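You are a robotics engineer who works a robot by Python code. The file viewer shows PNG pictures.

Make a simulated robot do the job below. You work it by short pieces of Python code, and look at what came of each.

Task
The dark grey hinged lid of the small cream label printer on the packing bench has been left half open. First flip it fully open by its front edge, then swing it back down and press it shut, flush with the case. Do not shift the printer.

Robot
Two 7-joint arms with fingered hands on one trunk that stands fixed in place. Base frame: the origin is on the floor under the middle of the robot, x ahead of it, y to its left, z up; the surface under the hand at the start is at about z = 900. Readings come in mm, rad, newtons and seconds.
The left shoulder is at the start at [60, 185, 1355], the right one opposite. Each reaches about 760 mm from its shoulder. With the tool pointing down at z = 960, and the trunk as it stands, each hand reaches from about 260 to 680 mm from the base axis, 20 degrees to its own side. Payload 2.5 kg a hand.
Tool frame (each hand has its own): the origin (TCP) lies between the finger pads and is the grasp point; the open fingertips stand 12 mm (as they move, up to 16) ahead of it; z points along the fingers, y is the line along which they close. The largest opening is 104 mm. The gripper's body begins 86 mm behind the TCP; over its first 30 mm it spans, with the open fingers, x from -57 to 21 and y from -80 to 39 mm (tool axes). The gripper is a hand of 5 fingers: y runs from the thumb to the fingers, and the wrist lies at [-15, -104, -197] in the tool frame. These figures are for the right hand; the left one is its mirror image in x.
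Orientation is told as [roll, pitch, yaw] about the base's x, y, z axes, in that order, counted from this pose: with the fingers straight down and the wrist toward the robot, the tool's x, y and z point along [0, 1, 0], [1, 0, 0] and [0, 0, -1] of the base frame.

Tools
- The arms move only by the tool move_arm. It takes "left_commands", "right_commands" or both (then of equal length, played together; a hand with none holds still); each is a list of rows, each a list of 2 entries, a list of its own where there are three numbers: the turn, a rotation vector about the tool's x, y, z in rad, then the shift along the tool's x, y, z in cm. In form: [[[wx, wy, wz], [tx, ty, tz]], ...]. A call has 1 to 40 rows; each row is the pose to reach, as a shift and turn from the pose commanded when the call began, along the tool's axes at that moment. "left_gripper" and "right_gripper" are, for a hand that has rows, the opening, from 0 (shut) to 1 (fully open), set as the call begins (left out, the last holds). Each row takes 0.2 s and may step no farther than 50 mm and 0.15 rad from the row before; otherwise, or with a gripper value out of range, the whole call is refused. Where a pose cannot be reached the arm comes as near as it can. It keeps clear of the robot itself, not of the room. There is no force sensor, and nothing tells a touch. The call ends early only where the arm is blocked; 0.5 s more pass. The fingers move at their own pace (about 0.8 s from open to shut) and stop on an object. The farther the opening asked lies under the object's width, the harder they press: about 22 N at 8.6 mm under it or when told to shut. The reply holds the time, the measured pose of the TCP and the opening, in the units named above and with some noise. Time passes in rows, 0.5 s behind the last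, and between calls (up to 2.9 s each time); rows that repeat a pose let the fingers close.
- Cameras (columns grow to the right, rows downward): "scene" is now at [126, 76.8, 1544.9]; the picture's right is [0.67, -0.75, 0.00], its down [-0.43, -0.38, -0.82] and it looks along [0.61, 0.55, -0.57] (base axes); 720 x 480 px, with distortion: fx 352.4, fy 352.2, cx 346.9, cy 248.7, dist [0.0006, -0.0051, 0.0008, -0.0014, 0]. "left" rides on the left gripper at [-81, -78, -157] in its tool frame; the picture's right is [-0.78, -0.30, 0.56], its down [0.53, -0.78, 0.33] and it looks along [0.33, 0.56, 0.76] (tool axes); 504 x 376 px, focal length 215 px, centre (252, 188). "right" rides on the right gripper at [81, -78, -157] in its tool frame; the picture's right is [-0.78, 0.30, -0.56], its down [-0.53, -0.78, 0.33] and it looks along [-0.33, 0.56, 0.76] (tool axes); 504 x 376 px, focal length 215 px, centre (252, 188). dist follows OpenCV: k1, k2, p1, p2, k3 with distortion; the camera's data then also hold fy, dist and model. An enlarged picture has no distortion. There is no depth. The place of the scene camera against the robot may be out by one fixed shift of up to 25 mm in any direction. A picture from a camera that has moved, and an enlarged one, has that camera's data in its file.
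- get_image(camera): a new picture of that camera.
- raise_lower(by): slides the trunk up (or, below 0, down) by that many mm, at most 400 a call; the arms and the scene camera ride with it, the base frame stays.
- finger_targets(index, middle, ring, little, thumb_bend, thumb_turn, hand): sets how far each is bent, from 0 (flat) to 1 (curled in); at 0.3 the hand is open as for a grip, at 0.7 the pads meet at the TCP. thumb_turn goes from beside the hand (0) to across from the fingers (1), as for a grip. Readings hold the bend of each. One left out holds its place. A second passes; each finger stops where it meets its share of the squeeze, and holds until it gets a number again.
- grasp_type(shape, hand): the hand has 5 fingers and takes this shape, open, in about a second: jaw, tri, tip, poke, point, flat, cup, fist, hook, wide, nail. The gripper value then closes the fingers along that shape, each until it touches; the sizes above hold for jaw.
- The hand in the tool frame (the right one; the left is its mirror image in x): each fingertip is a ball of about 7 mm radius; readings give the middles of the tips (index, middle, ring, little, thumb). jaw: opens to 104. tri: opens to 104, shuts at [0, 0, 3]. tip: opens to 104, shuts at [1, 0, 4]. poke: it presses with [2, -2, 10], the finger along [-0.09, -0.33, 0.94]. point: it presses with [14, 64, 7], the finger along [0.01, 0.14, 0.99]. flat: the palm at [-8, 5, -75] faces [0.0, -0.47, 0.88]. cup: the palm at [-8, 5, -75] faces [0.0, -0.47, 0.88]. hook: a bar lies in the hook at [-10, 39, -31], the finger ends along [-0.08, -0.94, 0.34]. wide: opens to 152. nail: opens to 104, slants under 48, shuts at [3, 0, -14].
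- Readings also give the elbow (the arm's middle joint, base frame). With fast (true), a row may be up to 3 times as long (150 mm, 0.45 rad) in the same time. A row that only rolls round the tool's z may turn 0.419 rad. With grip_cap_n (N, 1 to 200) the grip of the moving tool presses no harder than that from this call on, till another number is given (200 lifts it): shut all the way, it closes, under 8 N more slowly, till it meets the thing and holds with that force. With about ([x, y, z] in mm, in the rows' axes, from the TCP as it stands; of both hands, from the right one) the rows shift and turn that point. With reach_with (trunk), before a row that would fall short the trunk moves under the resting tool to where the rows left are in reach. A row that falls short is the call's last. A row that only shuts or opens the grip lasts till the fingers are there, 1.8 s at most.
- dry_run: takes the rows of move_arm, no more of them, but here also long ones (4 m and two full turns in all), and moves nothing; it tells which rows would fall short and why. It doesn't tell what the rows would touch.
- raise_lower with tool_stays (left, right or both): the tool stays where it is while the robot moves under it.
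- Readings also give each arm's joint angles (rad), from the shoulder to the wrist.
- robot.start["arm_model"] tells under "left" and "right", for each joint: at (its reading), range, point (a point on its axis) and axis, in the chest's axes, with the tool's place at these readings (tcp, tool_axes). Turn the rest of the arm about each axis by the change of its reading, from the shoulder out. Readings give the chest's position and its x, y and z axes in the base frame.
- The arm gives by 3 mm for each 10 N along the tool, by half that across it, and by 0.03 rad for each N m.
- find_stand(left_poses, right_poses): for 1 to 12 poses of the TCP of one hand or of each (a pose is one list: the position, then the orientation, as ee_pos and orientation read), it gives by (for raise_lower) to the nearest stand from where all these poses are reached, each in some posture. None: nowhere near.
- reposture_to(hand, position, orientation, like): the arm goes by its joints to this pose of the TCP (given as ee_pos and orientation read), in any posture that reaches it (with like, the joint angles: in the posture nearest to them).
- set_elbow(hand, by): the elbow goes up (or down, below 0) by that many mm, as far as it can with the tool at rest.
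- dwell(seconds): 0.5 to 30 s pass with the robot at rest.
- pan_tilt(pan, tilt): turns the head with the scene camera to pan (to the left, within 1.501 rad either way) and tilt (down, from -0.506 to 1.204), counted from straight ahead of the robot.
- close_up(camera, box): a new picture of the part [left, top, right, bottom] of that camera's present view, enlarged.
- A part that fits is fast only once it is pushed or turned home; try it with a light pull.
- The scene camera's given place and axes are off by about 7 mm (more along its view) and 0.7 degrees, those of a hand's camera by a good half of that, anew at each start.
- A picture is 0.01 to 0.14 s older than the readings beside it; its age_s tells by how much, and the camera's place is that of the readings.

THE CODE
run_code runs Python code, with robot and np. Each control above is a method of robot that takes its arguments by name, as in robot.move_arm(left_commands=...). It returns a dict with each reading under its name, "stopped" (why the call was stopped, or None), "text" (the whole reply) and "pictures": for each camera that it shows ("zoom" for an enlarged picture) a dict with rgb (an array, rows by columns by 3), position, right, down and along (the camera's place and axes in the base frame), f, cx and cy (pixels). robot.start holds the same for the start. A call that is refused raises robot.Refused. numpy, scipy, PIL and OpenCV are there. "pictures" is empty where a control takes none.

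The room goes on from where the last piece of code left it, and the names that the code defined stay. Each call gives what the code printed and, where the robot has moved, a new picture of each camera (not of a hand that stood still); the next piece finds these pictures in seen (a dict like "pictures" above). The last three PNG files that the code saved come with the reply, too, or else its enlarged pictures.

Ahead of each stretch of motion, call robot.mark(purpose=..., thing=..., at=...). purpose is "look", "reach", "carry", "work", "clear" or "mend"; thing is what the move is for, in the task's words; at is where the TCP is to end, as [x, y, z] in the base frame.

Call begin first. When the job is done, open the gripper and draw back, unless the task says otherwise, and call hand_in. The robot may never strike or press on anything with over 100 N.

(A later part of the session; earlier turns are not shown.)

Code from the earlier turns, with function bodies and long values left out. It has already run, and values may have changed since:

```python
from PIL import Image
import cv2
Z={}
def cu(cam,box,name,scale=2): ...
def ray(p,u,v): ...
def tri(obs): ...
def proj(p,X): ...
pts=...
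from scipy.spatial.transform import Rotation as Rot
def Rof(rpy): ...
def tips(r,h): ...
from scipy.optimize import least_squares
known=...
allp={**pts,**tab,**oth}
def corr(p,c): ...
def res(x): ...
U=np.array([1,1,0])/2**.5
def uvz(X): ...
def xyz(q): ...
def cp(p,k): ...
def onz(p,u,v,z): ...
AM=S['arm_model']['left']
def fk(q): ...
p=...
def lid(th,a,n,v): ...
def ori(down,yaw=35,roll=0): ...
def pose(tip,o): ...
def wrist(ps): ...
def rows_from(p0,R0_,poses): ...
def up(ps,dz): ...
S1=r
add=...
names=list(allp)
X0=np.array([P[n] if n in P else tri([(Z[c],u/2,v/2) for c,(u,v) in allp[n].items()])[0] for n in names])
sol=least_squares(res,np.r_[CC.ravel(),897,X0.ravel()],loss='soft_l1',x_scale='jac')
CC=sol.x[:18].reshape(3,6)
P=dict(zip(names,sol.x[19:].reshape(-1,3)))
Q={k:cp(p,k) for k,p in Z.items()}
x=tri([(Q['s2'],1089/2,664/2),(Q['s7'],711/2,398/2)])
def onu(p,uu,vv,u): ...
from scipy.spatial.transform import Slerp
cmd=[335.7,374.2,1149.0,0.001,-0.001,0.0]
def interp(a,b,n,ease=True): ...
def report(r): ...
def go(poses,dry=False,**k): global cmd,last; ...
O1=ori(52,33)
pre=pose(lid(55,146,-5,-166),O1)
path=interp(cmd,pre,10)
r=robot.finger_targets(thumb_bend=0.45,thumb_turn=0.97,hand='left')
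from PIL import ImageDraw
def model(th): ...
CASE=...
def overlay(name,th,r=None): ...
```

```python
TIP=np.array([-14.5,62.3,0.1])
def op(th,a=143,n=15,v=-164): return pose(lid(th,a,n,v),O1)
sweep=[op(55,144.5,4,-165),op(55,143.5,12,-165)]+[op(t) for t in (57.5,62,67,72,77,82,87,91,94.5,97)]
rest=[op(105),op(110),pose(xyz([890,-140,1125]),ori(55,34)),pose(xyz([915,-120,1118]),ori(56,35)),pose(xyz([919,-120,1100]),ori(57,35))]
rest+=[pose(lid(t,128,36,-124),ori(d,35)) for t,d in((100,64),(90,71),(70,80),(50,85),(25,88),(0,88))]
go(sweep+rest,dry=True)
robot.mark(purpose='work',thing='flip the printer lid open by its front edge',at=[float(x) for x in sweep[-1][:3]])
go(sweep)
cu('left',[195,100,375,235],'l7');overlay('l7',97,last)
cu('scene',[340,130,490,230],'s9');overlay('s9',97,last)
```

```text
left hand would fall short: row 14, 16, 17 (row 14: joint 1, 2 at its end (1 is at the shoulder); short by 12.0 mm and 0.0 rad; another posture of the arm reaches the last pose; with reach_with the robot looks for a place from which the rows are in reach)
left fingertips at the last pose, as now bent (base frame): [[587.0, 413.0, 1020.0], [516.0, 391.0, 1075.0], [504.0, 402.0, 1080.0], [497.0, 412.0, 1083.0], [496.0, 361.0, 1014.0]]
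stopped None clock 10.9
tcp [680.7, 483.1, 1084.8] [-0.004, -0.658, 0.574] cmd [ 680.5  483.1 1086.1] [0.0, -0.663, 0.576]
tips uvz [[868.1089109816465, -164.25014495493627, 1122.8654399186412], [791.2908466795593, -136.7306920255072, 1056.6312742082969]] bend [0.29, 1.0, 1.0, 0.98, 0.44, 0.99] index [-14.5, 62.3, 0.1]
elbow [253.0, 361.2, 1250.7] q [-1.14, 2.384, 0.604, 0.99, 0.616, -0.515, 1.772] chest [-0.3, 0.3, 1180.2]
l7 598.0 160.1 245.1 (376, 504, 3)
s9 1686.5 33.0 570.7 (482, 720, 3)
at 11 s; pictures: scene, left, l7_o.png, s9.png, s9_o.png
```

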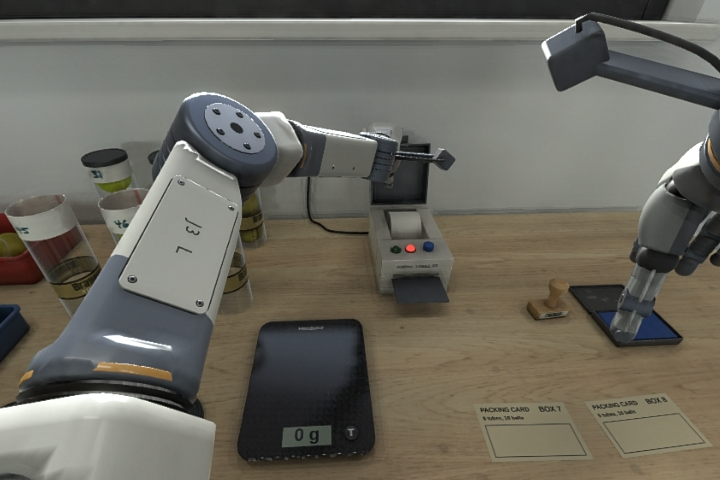

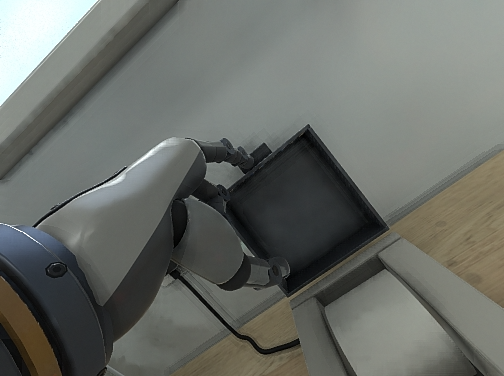

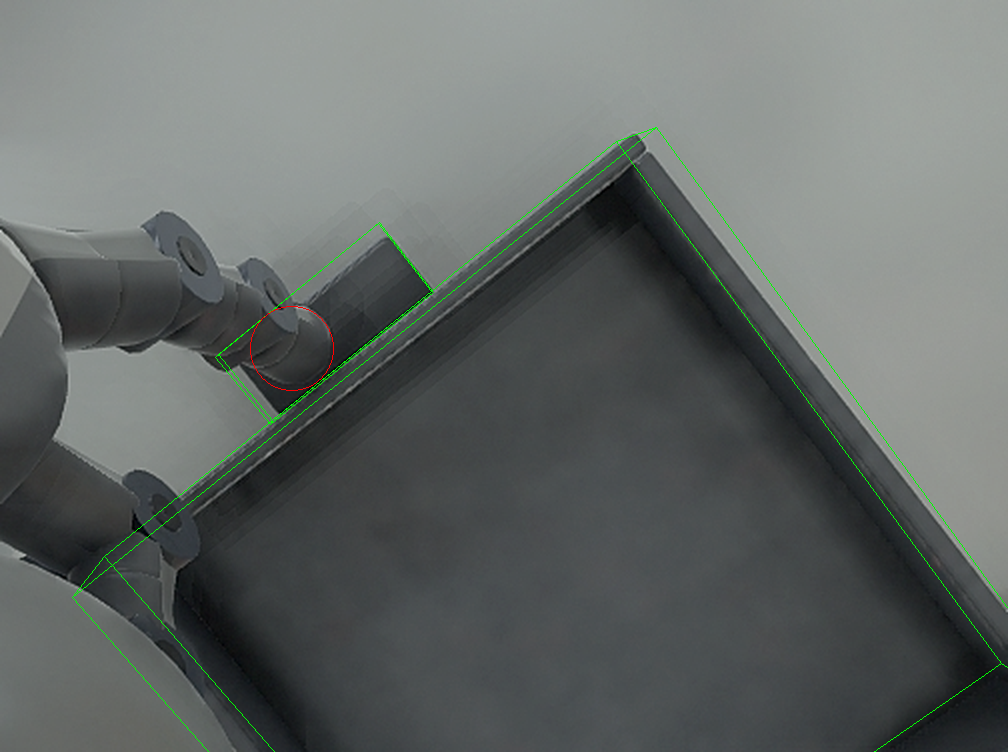

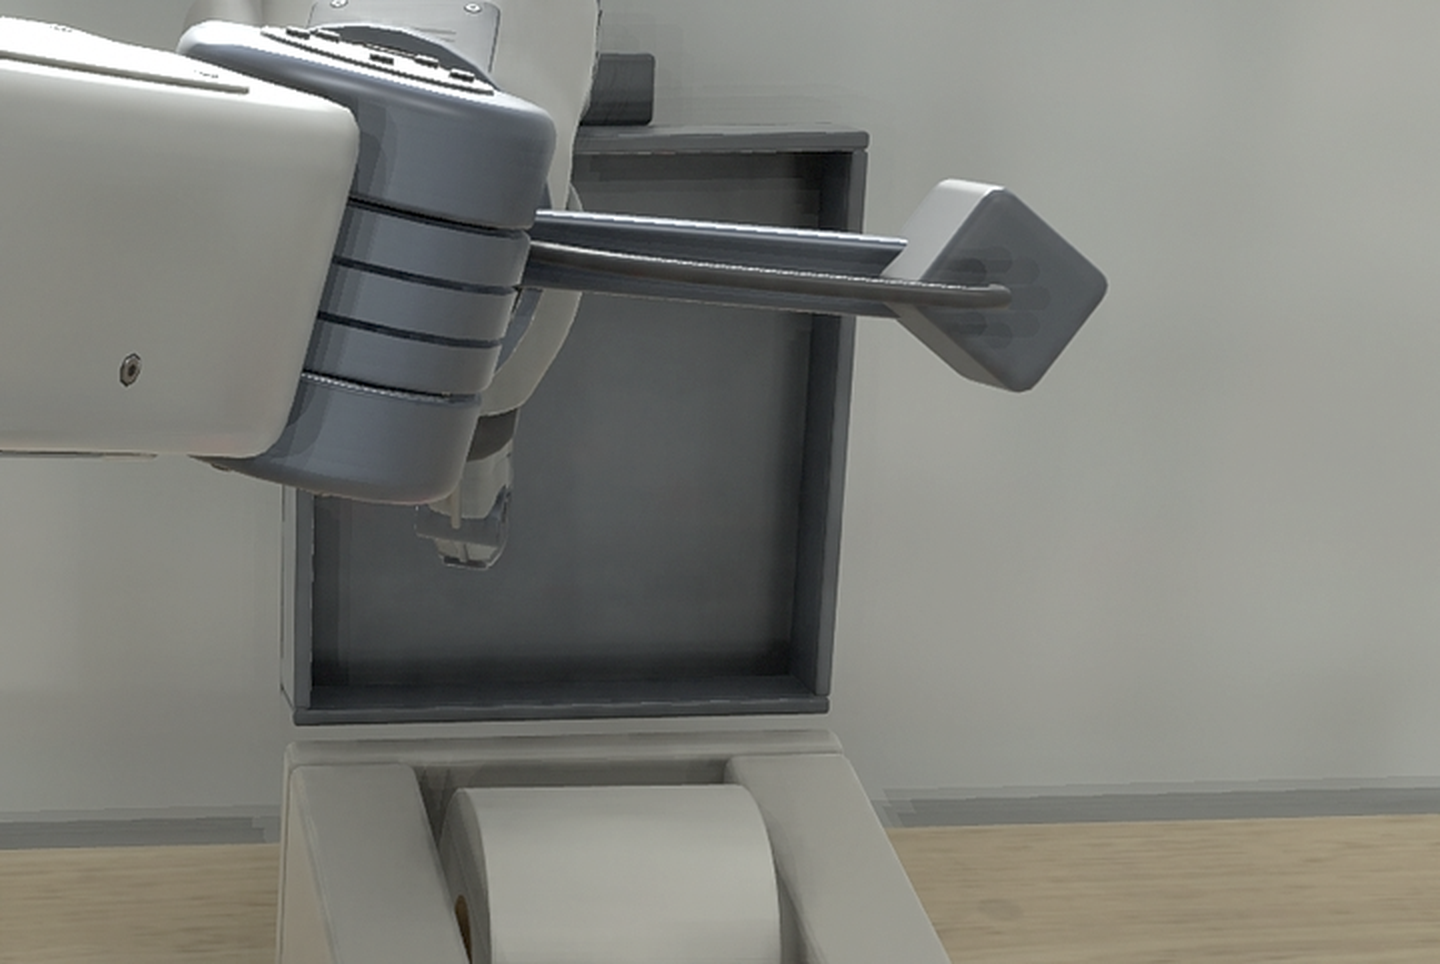

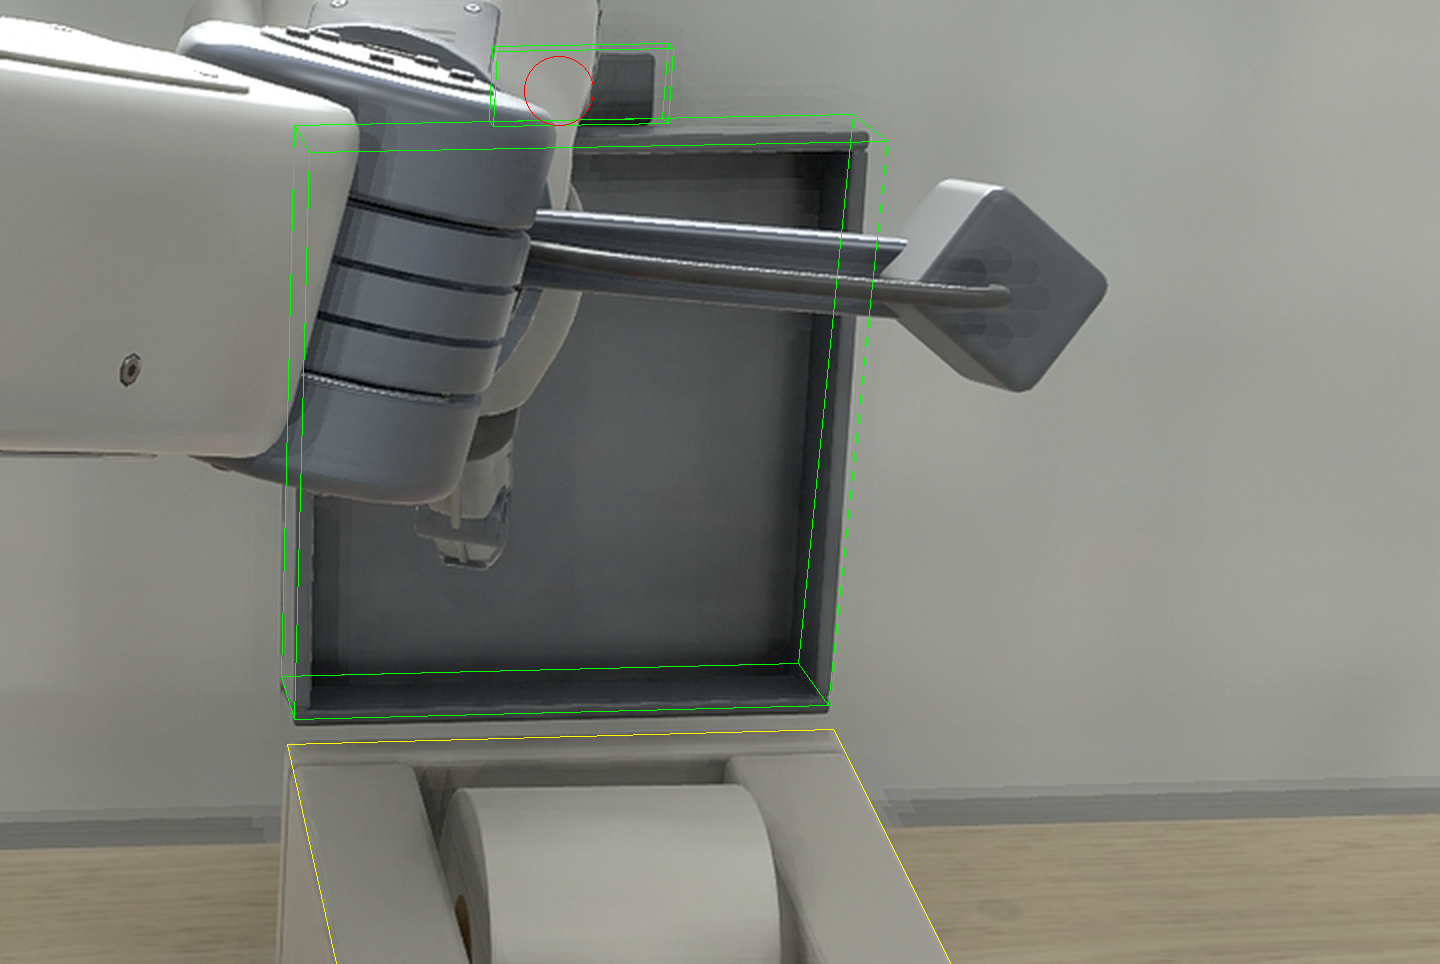

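```python
def fitang(obs,lo=-5,hi=125):
    ths=np.arange(lo,hi,0.1)
    for name,(a,n,v),uv in obs:
        p=cp(Z[name],name);e=[np.linalg.norm(proj(p,lid(t,a,n,v))*2-uv) for t in ths];i=np.argmin(e);print(name,(a,n,v),round(ths[i],1),round(e[i],1))
fitang([('s9',(132.7,0,-233.2),(868,134)),('s9',(148.8,22.5,-190.3),(655,55)),('l7',(132.7,0,-233.2),(639,133)),('l7',(148.8,22.5,-190.3),(390,236))],80)
print(uvz(tri([(cp(Z['s9'],'s9'),434,67),(cp(Z['l7'],'l7'),319.5,66.5)])[0]))
robot.get_image(camera='left')
cu('left',[195,100,375,235],'l8');overlay('l8',105,last)
cu('scene',[385,125,465,180],'s10');overlay('s10',105,last)
```

```text
s9 (132.7, 0, -233.2) 103.5 3.2
s9 (148.8, 22.5, -190.3) 104.8 3.5
l7 (132.7, 0, -233.2) 101.8 3.4
l7 (148.8, 22.5, -190.3) 103.2 3.3
[ 860.  -231.8 1115.1]
l8 598.0 160.1 245.1 (376, 504, 3)
s10 3074.0 -323.1 1081.9 (482, 720, 3)
at 11 s; pictures: l8_o.png, s10.png, s10_o.png
```

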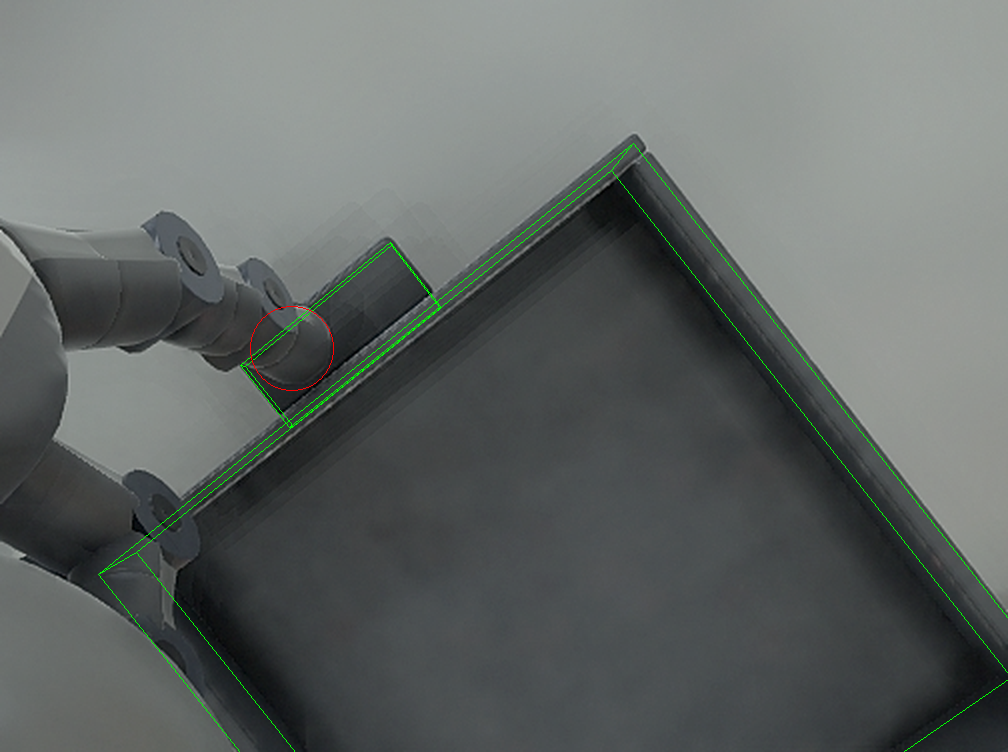

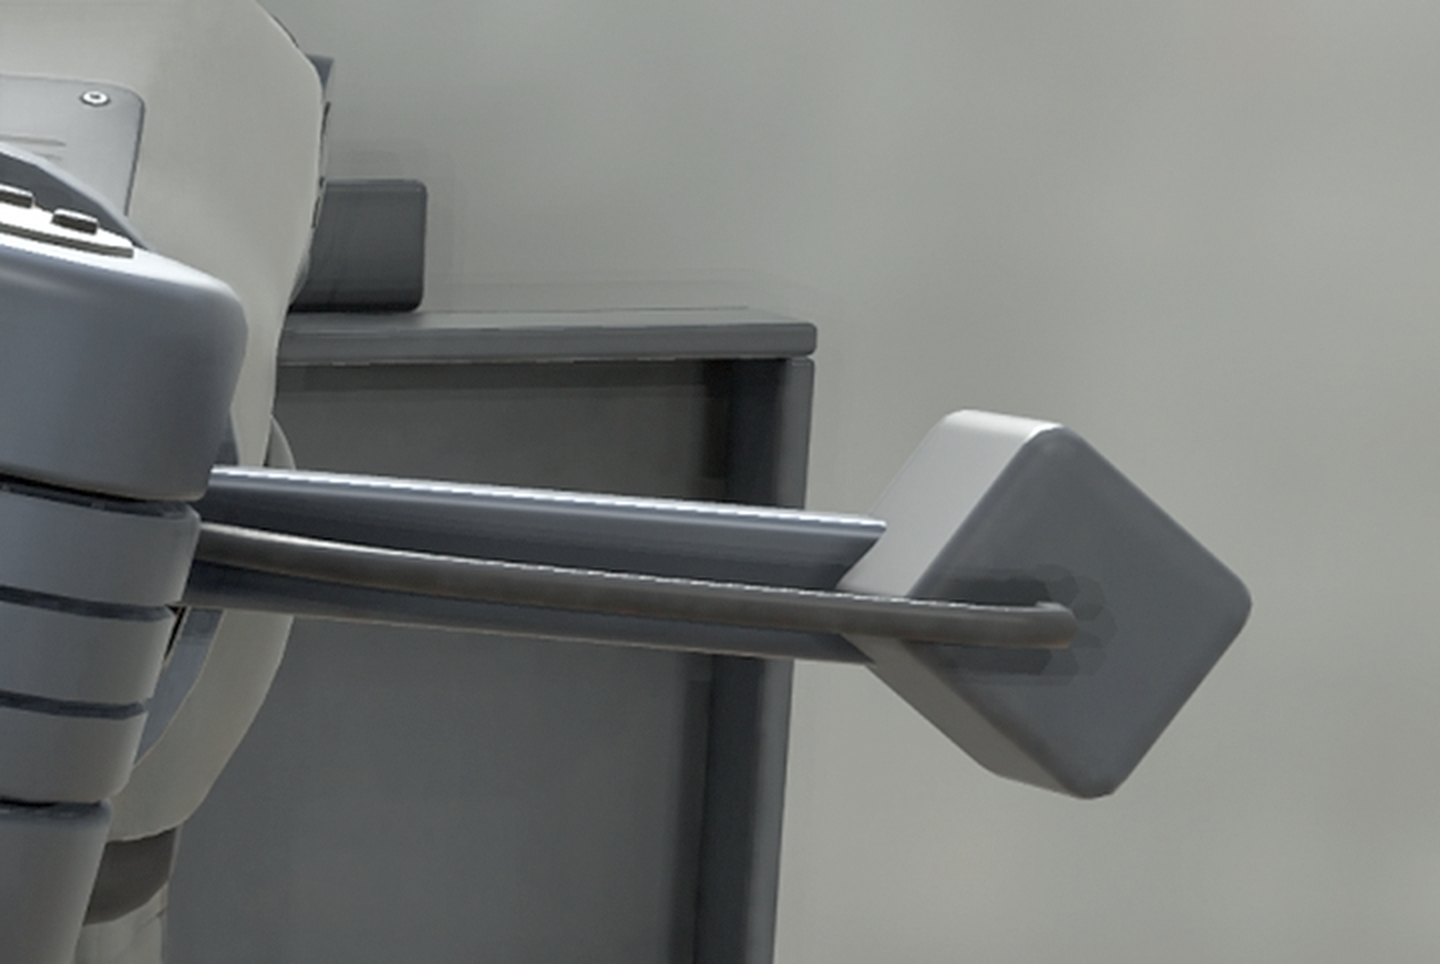

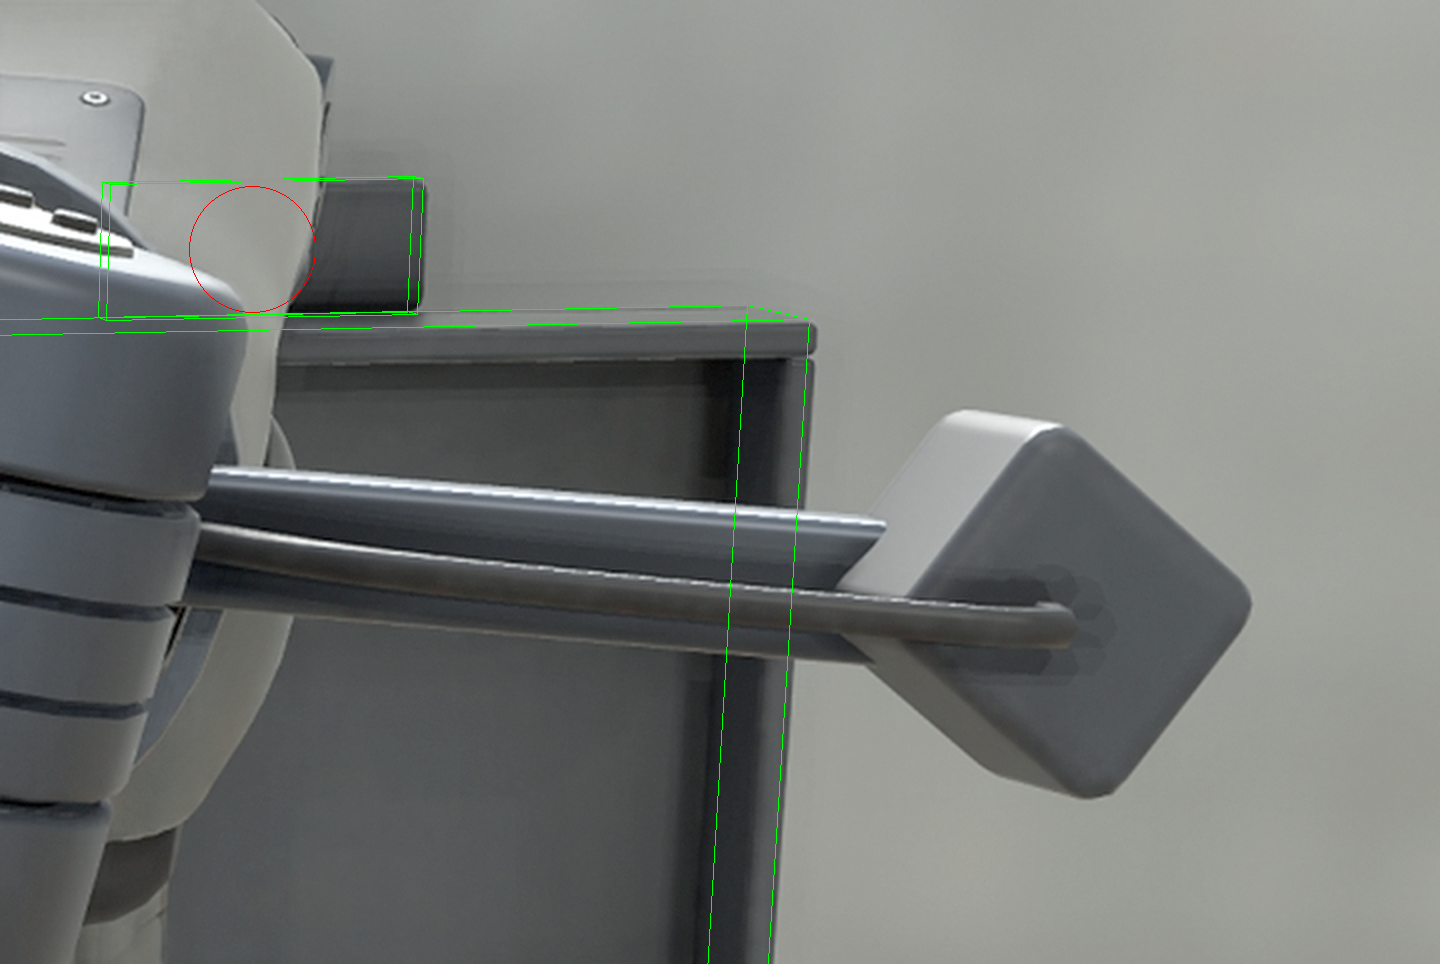

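```python
rng=np.array(AM['range'])
qn=np.array(last['left_joint angles']);ch=np.array(last['chest position'])
p_,R_,_=fk(qn);print(p_+ch,last['left_ee_pos'])
from scipy.optimize import minimize
def best_margin(ps,cz,q0=qn):
    Rt=Rof(ps[3:]);pt=np.array(ps[:3])-np.array([0,0,cz])
    def eq(x):
        p,R1,_=fk(x[:7]);return np.r_[(p-pt)/200,Rot.from_matrix(Rt.T@R1).as_rotvec()]
    s=minimize(lambda x:-x[7],np.r_[q0,0],method='SLSQP',constraints=[{'type':'eq','fun':eq},{'type':'ineq','fun':lambda x:np.r_[x[:7]-rng[:,0]-x[7],rng[:,1]-x[:7]-x[7]]}],options=dict(maxiter=100))
    return (round(s.x[7],3) if np.abs(eq(s.x)).max()<2e-3 else None),s.x[:7]
cands={'op106':op(106),'op110':op(110),'h52':pose(xyz([903,-120,1106]),ori(52,35)),'h57':pose(xyz([903,-120,1106]),ori(57,35)),'h62':pose(xyz([903,-120,1106]),ori(62,35)),
'over55':pose(xyz([903,-120,1122]),ori(55,35)),'h57y30':pose(xyz([903,-120,1106]),ori(57,30)),'h57y25':pose(xyz([903,-120,1106]),ori(57,25)),'shut':pose(lid(0,120,36,-130),ori(85,35))}
for k,ps in cands.items():
    print(k,[(cz,best_margin(ps,cz)[0]) for cz in (1180,1150,1120,1100,1080,1060)])
```

```text
[ 680.6  483.8 1086. ] [680.7, 483.1, 1084.8]
op106 [(1180, np.float64(-0.02)), (1150, np.float64(0.028)), (1120, np.float64(0.059)), (1100, np.float64(0.071)), (1080, np.float64(0.075)), (1060, np.float64(0.071))]
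op110 [(1180, np.float64(-0.082)), (1150, np.float64(-0.027)), (1120, np.float64(0.007)), (1100, np.float64(0.019)), (1080, np.float64(0.022)), (1060, np.float64(0.013))]
h52 [(1180, np.float64(-0.02)), (1150, np.float64(0.045)), (1120, np.float64(0.089)), (1100, np.float64(0.108)), (1080, np.float64(0.119)), (1060, np.float64(0.122))]
h57 [(1180, np.float64(-0.008)), (1150, np.float64(0.044)), (1120, np.float64(0.075)), (1100, np.float64(0.085)), (1080, np.float64(0.084)), (1060, np.float64(0.071))]
h62 [(1180, np.float64(-0.027)), (1150, np.float64(0.012)), (1120, np.float64(0.025)), (1100, np.float64(0.014)), (1080, np.float64(-0.064)), (1060, None)]
over55 [(1180, np.float64(0.024)), (1150, np.float64(0.069)), (1120, np.float64(0.096)), (1100, np.float64(0.102)), (1080, np.float64(0.099)), (1060, np.float64(0.084))]
h57y30 [(1180, np.float64(-0.011)), (1150, np.float64(0.048)), (1120, np.float64(0.083)), (1100, np.float64(0.094)), (1080, np.float64(0.093)), (1060, np.float64(0.077))]
h57y25 [(1180, np.float64(-0.042)), (1150, np.float64(0.019)), (1120, np.float64(0.059)), (1100, np.float64(0.07)), (1080, np.float64(0.062)), (1060, np.float64(0.016))]
shut [(1180, np.float64(0.359)), (1150, np.float64(0.388)), (1120, np.float64(0.405)), (1100, np.float64(0.409)), (1080, np.float64(0.408)), (1060, np.float64(0.402))]
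at 11 s; pictures: none, as the robot has not moved
```

```python
robot.mark(purpose='reach',thing='front edge of the printer lid',at=[float(x) for x in cmd[:3]])
last=robot.raise_lower(by=-75,tool_stays='left');report(last)
rest=[op(100),op(103),op(106),pose(xyz([880,-145,1128]),ori(54,34)),pose(xyz([900,-122,1124]),ori(56,33)),pose(xyz([904,-120,1105]),ori(57,32))]
rest+=[pose(lid(t,128,36,-124),ori(d,33)) for t,d in((100,60),(90,68),(70,80),(50,85),(25,88),(0,88))]
go(rest,dry=True)
cu('left',[195,100,375,235],'l9');overlay('l9',103.5,last)
cu('scene',[345,95,495,195],'s11');overlay('s11',103.5,last)
```

```text
stopped None clock 12.8
tcp [680.1, 483.2, 1085.0] [-0.003, -0.66, 0.574] cmd [ 680.5  483.1 1086.1] [0.0, -0.663, 0.576]
tips uvz [[867.6895278827956, -163.7409924815397, 1123.1525456208146], [790.9952893422413, -136.24510845498617, 1056.7652717177323]] bend [0.29, 1.0, 1.0, 0.98, 0.44, 0.99] index [-14.5, 62.3, 0.1]
elbow [245.9, 352.5, 1211.7] q [-0.977, 2.433, 0.529, 0.944, 0.949, -0.492, 1.468] chest [-0.2, -0.3, 1108.7]
every row is in reach
left fingertips at the last pose, as now bent (base frame): [[587.0, 414.0, 1020.0], [515.0, 394.0, 1074.0], [504.0, 406.0, 1079.0], [497.0, 416.0, 1082.0], [495.0, 366.0, 1013.0]]
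l9 598.0 160.1 245.1 (376, 504, 3)
s11 1685.6 8.9 738.5 (482, 720, 3)
at 13 s; pictures: scene, right, l9_o.png, s11.png, s11_o.png
```

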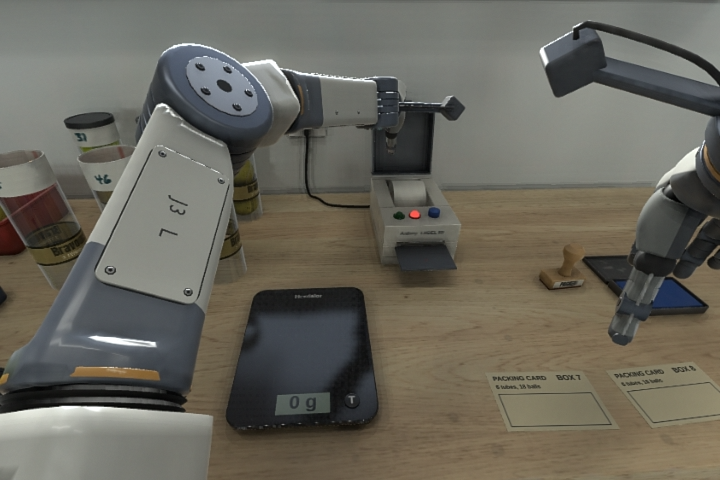

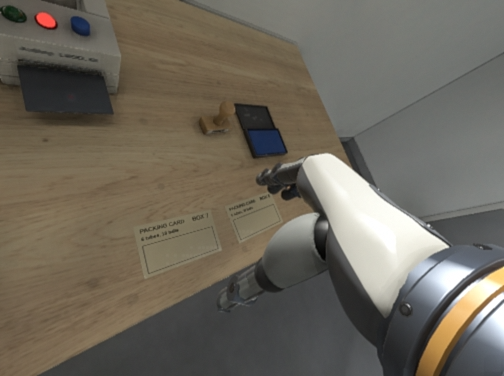

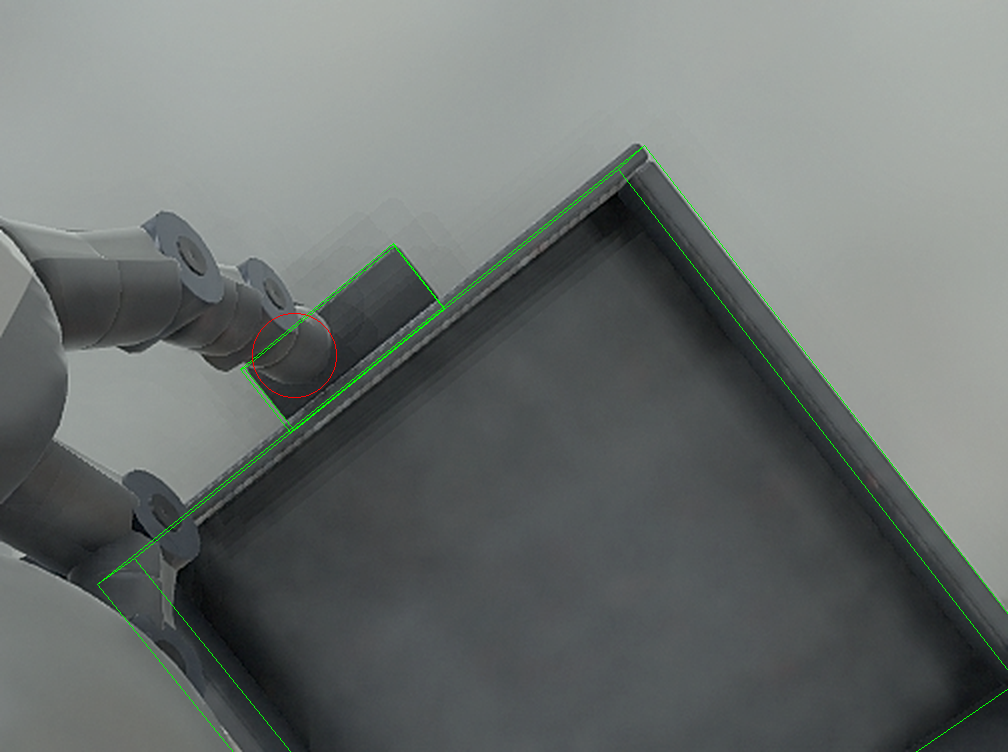

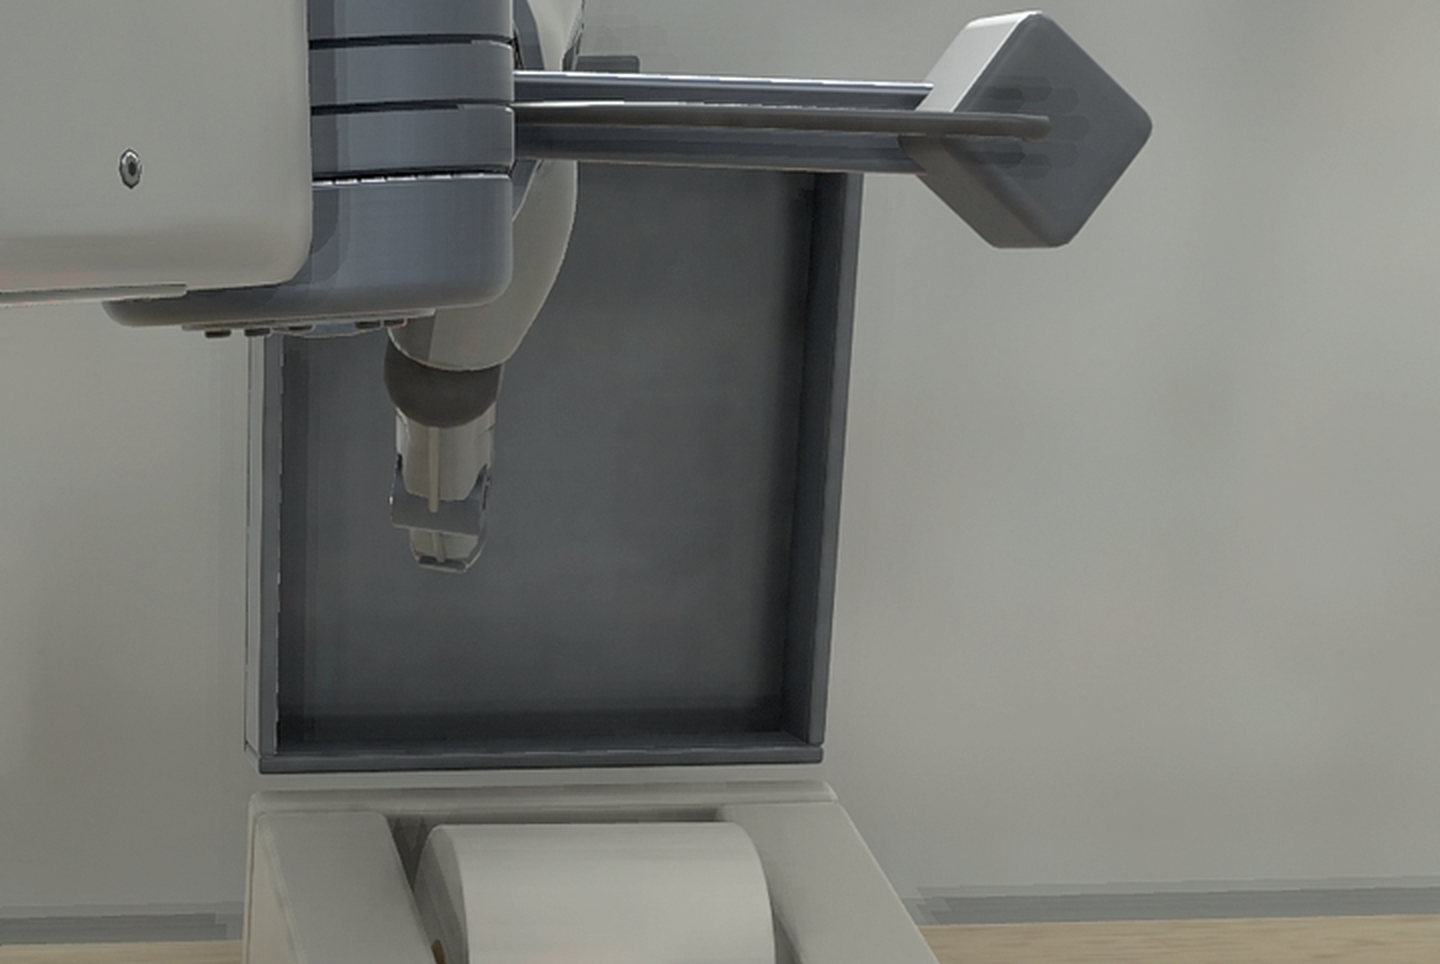

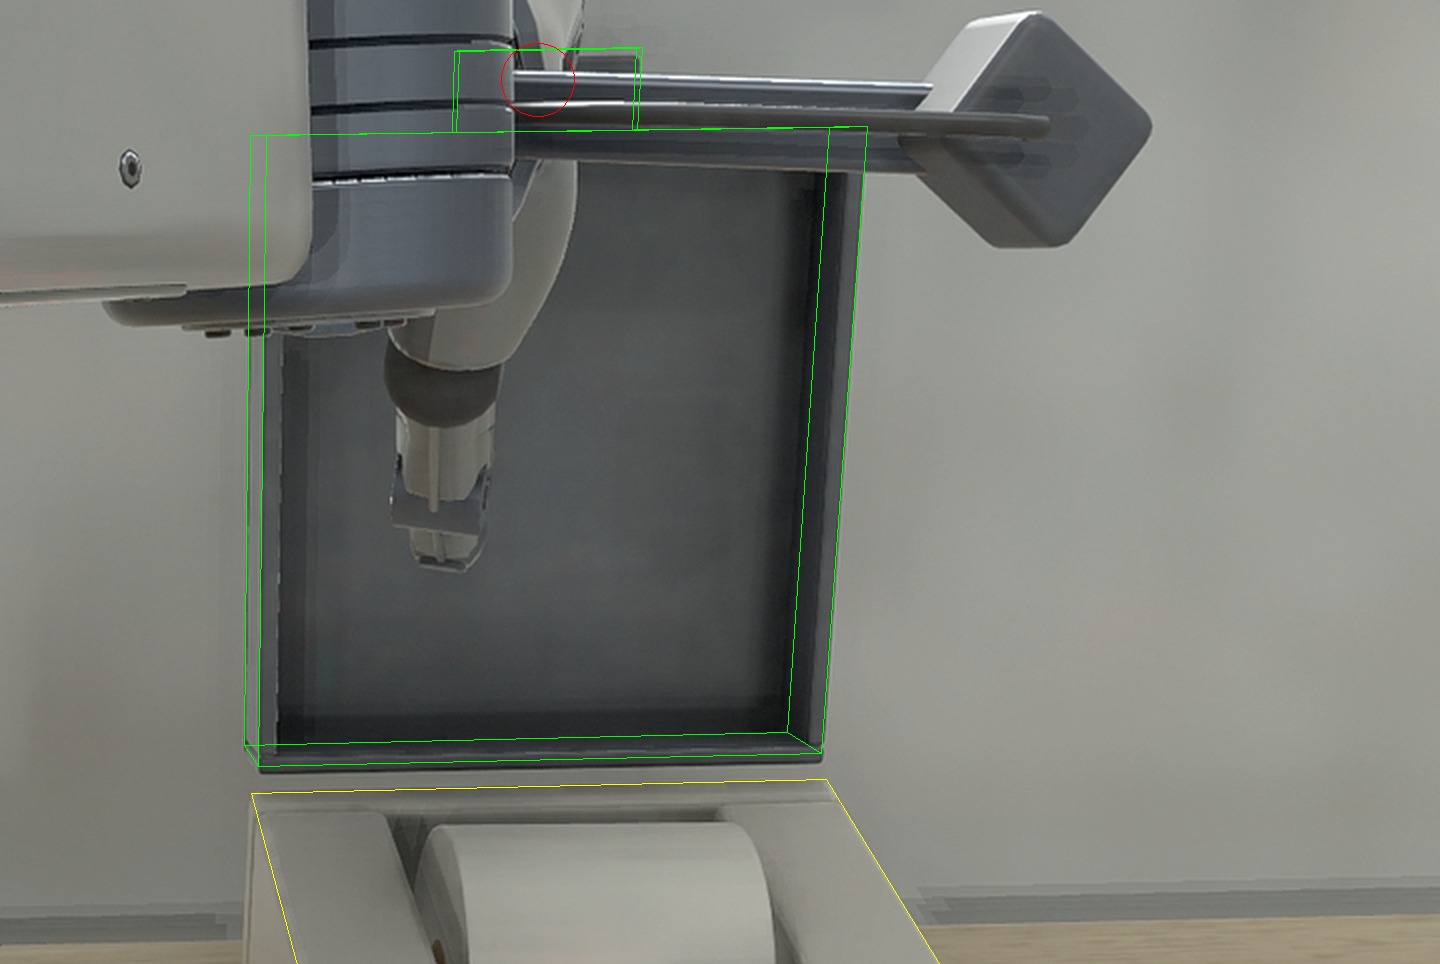

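```python
cu('scene',[355,165,485,280],'sb0')
cu('scene',[360,95,470,185],'sl0')
pp=[op(100),op(102.5),op(104),op(105.3)]
robot.mark(purpose='work',thing='flip the printer lid fully open by its front edge',at=[float(x) for x in pp[-1][:3]])
go(pp)
cu('scene',[355,165,485,280],'sb1')
cu('scene',[360,95,470,185],'sl1')
cu('left',[195,100,375,235],'l10');overlay('l10',103.5,last)
def shift(a,b,box):
    A=cv2.cvtColor(Z[a]['rgb'],cv2.COLOR_RGB2GRAY).astype(np.float32);Bb=cv2.cvtColor(Z[b]['rgb'],cv2.COLOR_RGB2GRAY).astype(np.float32)
    x0,y0,x1,y1=box;m=25
    t=A[y0:y1,x0:x1];s=Bb[max(y0-m,0):y1+m,max(x0-m,0):x1+m]
    c=cv2.matchTemplate(s,t,cv2.TM_CCOEFF_NORMED);_,mx,_,loc=cv2.minMaxLoc(c)
    return loc[0]-(x0-max(x0-m,0)),loc[1]-(y0-max(y0-m,0)),round(mx,3)
Image.fromarray(np.vstack([np.hstack([Z['sb0']['rgb'],Z['sb1']['rgb']]),np.hstack([Z['sl0']['rgb'],Z['sl1']['rgb']])])).save('cmp.png')
print(shift('sb0','sb1',(200,150,520,420)))
```

```text
sb0 1473.3 53.7 351.0 (482, 720, 3)
sl0 1878.0 -4.4 821.7 (482, 720, 3)
stopped None clock 14.1
tcp [693.7, 497.0, 1082.2] [-0.007, -0.668, 0.572] cmd [ 694.5  497.1 1080. ] [0.0, -0.663, 0.576]
tips uvz [[886.035613259913, -162.05301824395093, 1118.6188477885694], [810.5862625771607, -136.09828494883115, 1053.7258026979723]] bend [0.31, 1.0, 1.0, 0.98, 0.44, 0.99] index [-13.1, 60.2, 1.2]
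elbow [259.9, 341.4, 1192.5] q [-1.08, 2.478, 0.545, 0.763, 1.084, -0.408, 1.351] chest [-0.5, 0.5, 1107.5]
sb1 1473.3 53.7 351.0 (482, 720, 3)
sl1 1878.0 -4.4 821.7 (482, 720, 3)
l10 598.0 160.1 245.1 (376, 504, 3)
(0, 0, 0.985)
at 14 s; pictures: scene, left, l10.png, l10_o.png, cmp.png
```

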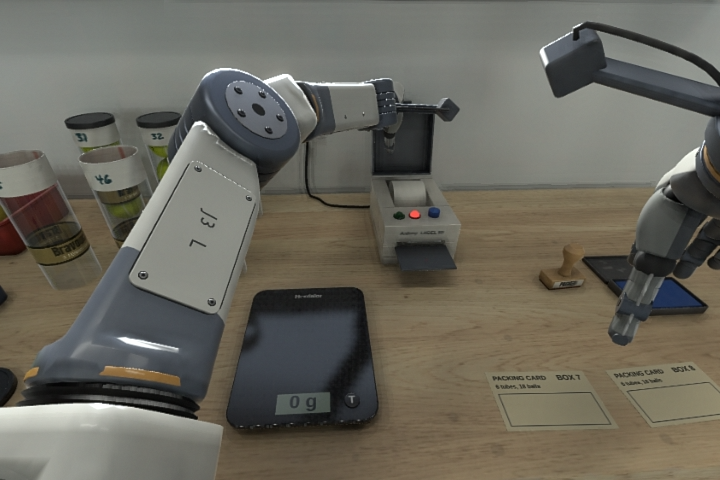

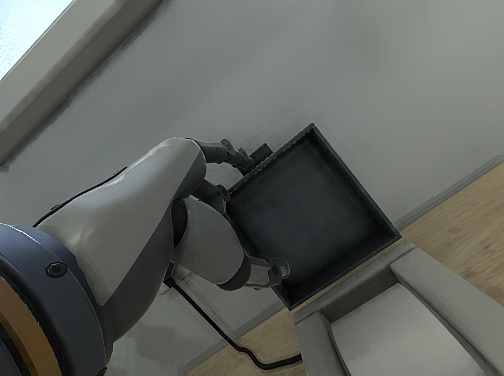

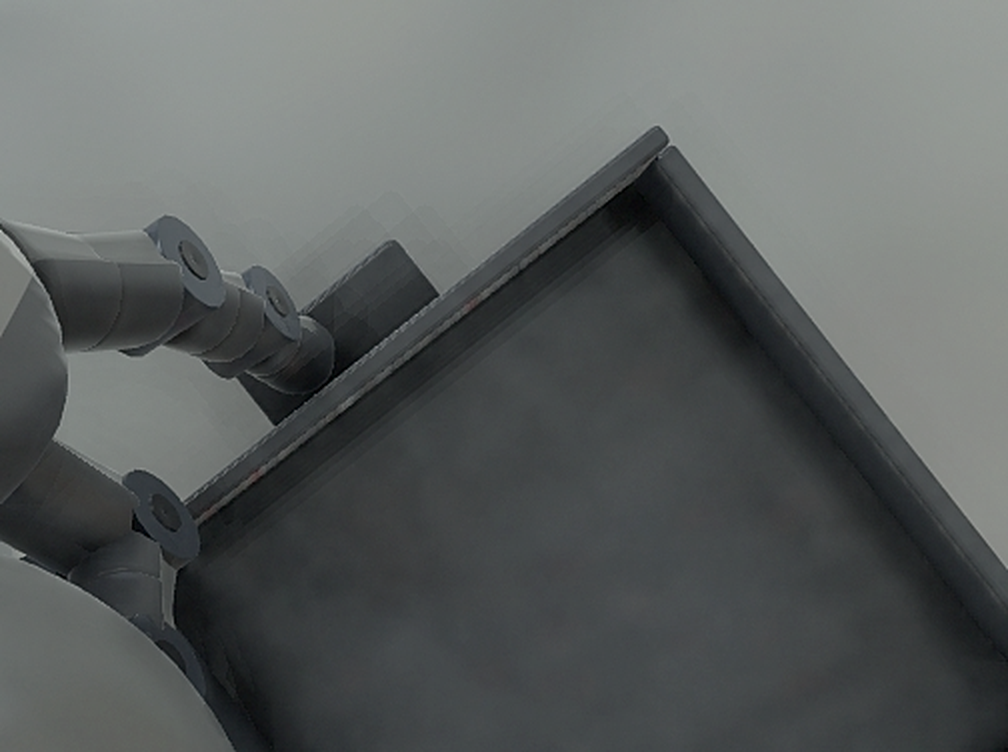

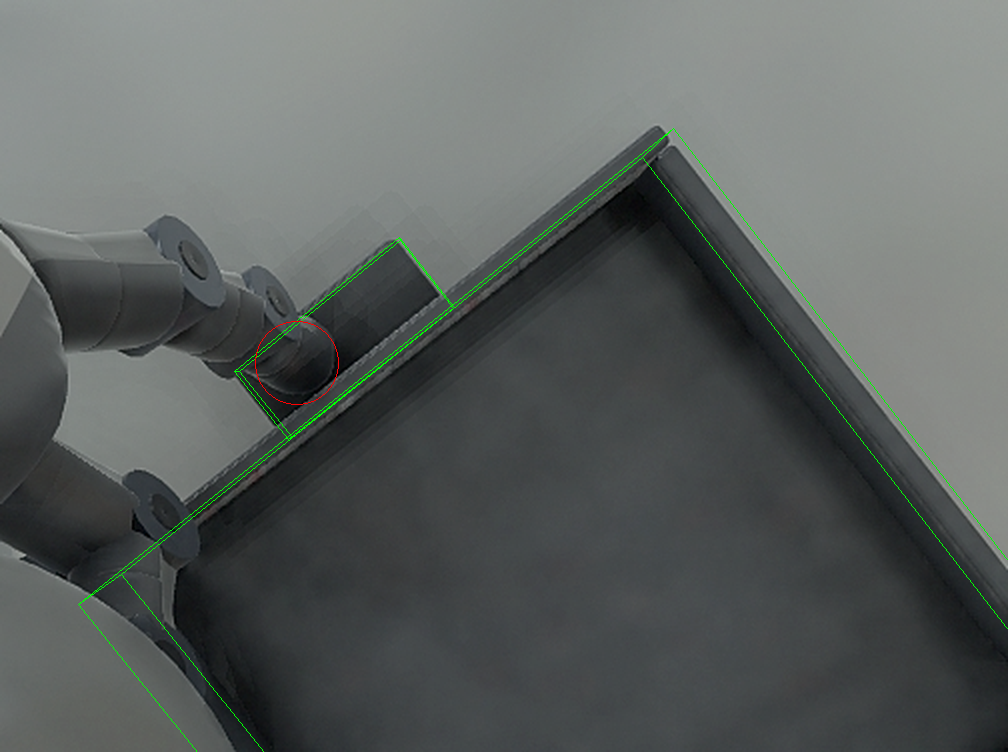

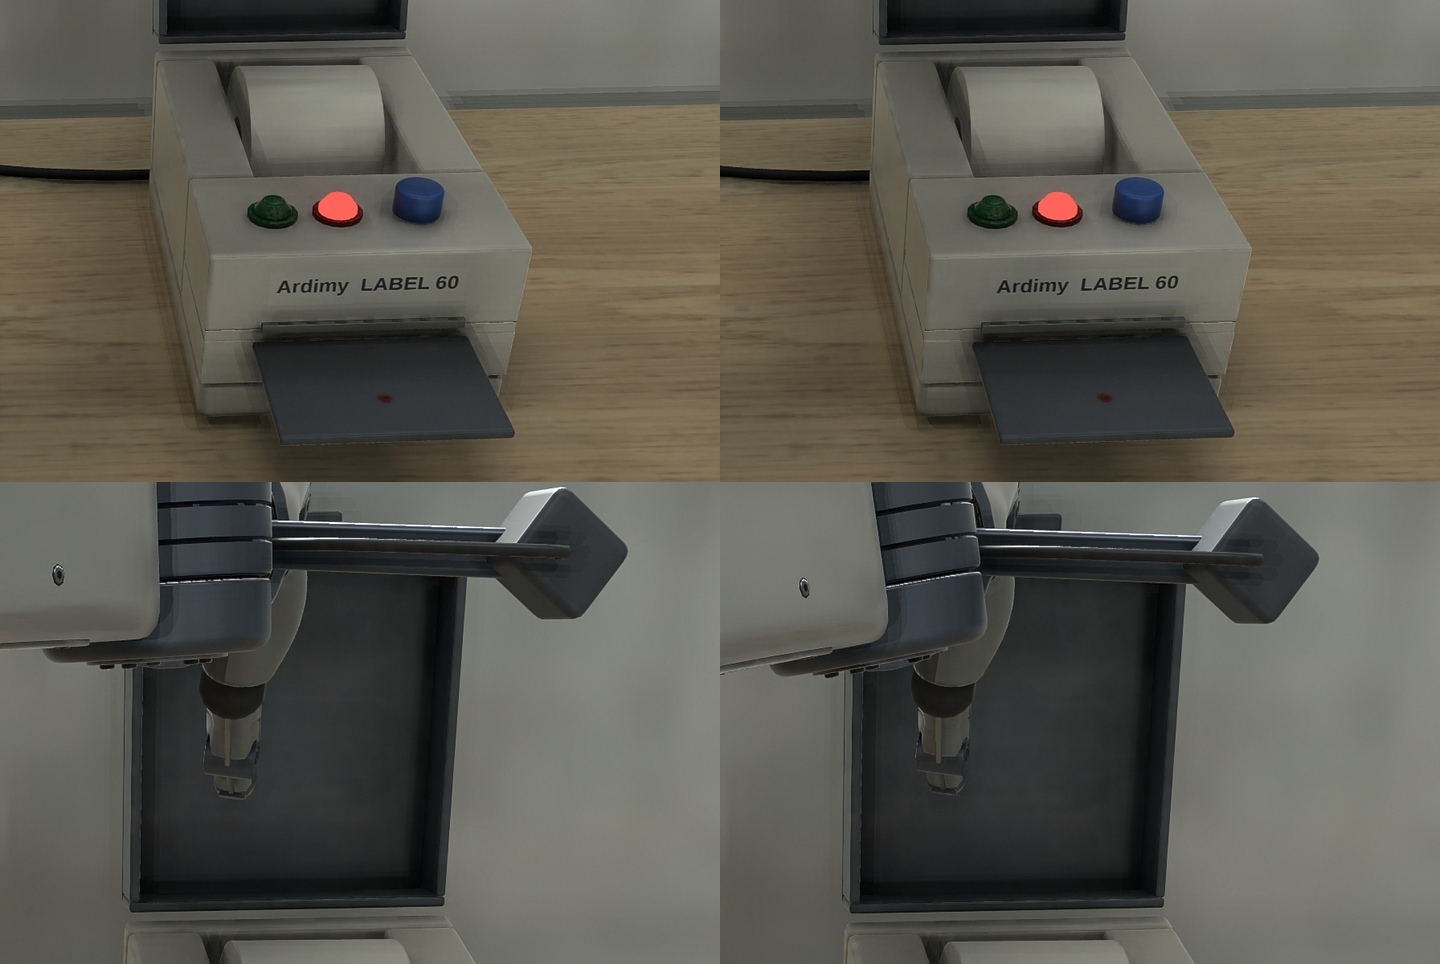

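```python
def edge_x(name,y0,y1,x0,x1):
    g=Z[name]['rgb'].astype(float).mean(2)[y0:y1,x0:x1].mean(0);d=np.abs(np.diff(g));i=np.argmax(d);w=d[i-2:i+3];return x0+0.5+(np.arange(i-2,i+3)*w).sum()/w.sum()
def edge_y(name,x0,x1,y0,y1):
    g=Z[name]['rgb'].astype(float).mean(2)[y0:y1,x0:x1].mean(1);d=np.abs(np.diff(g));i=np.argmax(d);w=d[i-2:i+3];return y0+0.5+(np.arange(i-2,i+3)*w).sum()/w.sum()
for n in('sl0','sl1'):
    print(n,round(edge_x(n,115,125,450,480),2),round(edge_x(n,385,395,435,460),2),round(edge_y(n,322,336,20,40),2),round(edge_y(n,200,380,432,450),2))
p=cp(Z['sl1'],'sl1')
for t in(103,104,105,106): print(t,np.round(proj(p,lid(t,125,0,-233.2)),2).tolist(),np.round(proj(p,lid(t,148.8,22.5,-185)),2).tolist())
fitang([('l9',(132.7,0,-233.2),(640,144)),('l9',(148.8,22.5,-190.3),(394,244)),('l10',(132.7,0,-233.2),(660,126)),('l10',(148.8,22.5,-190.3),(394,238))],80)
```

```text
Traceback (most recent call last):
  File "code22", line 7, in <module>
    print(n,round(edge_x(n,115,125,450,480),2),round(edge_x(n,385,395,435,460),2),round(edge_y(n,322,336,20,40),2),round(edge_y(n,200,380,432,450),2))
                                                                                        ~~~~~~^^^^^^^^^^^^^^^^^
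  File "code22", line 5, in edge_y
    g=Z[name]['rgb'].astype(float).mean(2)[y0:y1,x0:x1].mean(1);d=np.abs(np.diff(g));i=np.argmax(d);w=d[i-2:i+3];return y0+0.5+(np.arange(i-2,i+3)*w).sum()/w.sum()
                                                                                                                                ~~~~~~~~~~~~~~~~~~^~
ValueError: operands could not be broadcast together with shapes (5,) (3,)
at 14 s; pictures: none, as the robot has not moved
```

```python
for n in('sl0','sl1'):
    print(n,round(edge_x(n,115,125,450,480),2),round(edge_x(n,385,395,435,460),2),round(edge_y(n,322,336,20,38),2),round(edge_y(n,200,380,421,436),2))
p=cp(Z['sl1'],'sl1')
for t in(103,104,105,106): print(t,np.round(proj(p,lid(t,125,0,-233.2)),2).tolist(),np.round(proj(p,lid(t,148.8,22.5,-185)),2).tolist())
fitang([('l9',(132.7,0,-233.2),(640,144)),('l9',(148.8,22.5,-190.3),(394,244)),('l10',(132.7,0,-233.2),(660,126)),('l10',(148.8,22.5,-190.3),(394,238))],80)
```

```text
sl0 464.84 446.16 29.03 427.06
sl1 464.27 445.74 31.22 428.19
103 [467.67, 94.0] [330.09, 27.38]
104 [466.01, 93.95] [328.55, 28.67]
105 [464.35, 94.01] [327.01, 30.07]
106 [462.69, 94.17] [325.49, 31.6]
l9 (132.7, 0, -233.2) 104.1 3.9
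l9 (148.8, 22.5, -190.3) 103.6 0.6
l10 (132.7, 0, -233.2) 105.2 11.4
l10 (148.8, 22.5, -190.3) 103.0 5.1
at 14 s; pictures: none, as the robot has not moved
```

```python
hk=[pose(xyz(q),ori(d,y)) for q,d,y in [((880,-161,1122),52.5,33),((877,-145,1126),54,32.7),((885,-128,1126),55.5,32.3),((898,-123,1122),56.5,32),((906.5,-123,1113),57,32),((907.5,-123,1104),57,32)]]
def cl(th,down,e,v=-123,yaw=32,extra=0):
    d=np.radians(max(th-(down-8),0))
    return pose(lid(th,132.7+7.5*np.sin(d)-e*np.cos(d),28.2+7.5*np.cos(d)+e*np.sin(d)+extra,v),ori(down,yaw))
sw=[cl(102,58,11),cl(99,60,11.5),cl(95,63,12),cl(90,66.5,12),cl(84,70.5,12),cl(77,75,12),cl(70,79,12),cl(63,82,12,-125),cl(56,84,12,-128),cl(49,85.5,12,-132),cl(42,86,12,-136),cl(35,86,12,-140),cl(28,86,12,-144),cl(21,86,12,-148),cl(15,86,12,-151),cl(10,86,12,-153),cl(6,86,12,-154)]
go(hk+sw,dry=True)
robot.mark(purpose='reach',thing='back of the open printer lid',at=[float(x) for x in hk[-1][:3]])
go(hk)
cu('left',[195,100,375,235],'l11');overlay('l11',103.7,last)
cu('scene',[360,95,470,185],'sl2');overlay('sl2',103.7,last)
```

```text
every row is in reach
left fingertips at the last pose, as now bent (base frame): [[615.0, 400.0, 1031.0], [543.0, 382.0, 1084.0], [532.0, 393.0, 1089.0], [525.0, 403.0, 1092.0], [524.0, 354.0, 1022.0]]
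stopped None clock 15.7
tcp [676.3, 539.0, 1068.3] [-0.006, -0.58, 0.559] cmd [ 676.6  539.3 1070.2] [0.0, -0.576, 0.559]
tips uvz [[907.976263456436, -122.96777539452492, 1102.060828489008], [825.7045995378978, -93.1516513902479, 1042.6826164458964]] bend [0.28, 1.0, 1.0, 0.98, 0.44, 0.99] index [-14.3, 63.0, 1.0]
elbow [256.7, 357.4, 1179.4] q [-1.152, 2.412, 0.658, 0.588, 1.578, -0.379, 0.733] chest [-0.5, -0.6, 1109.1]
l11 598.0 160.1 245.1 (376, 504, 3)
sl2 1878.0 -4.4 821.7 (482, 720, 3)
at 16 s; pictures: scene, left, l11_o.png, sl2.png, sl2_o.png
```

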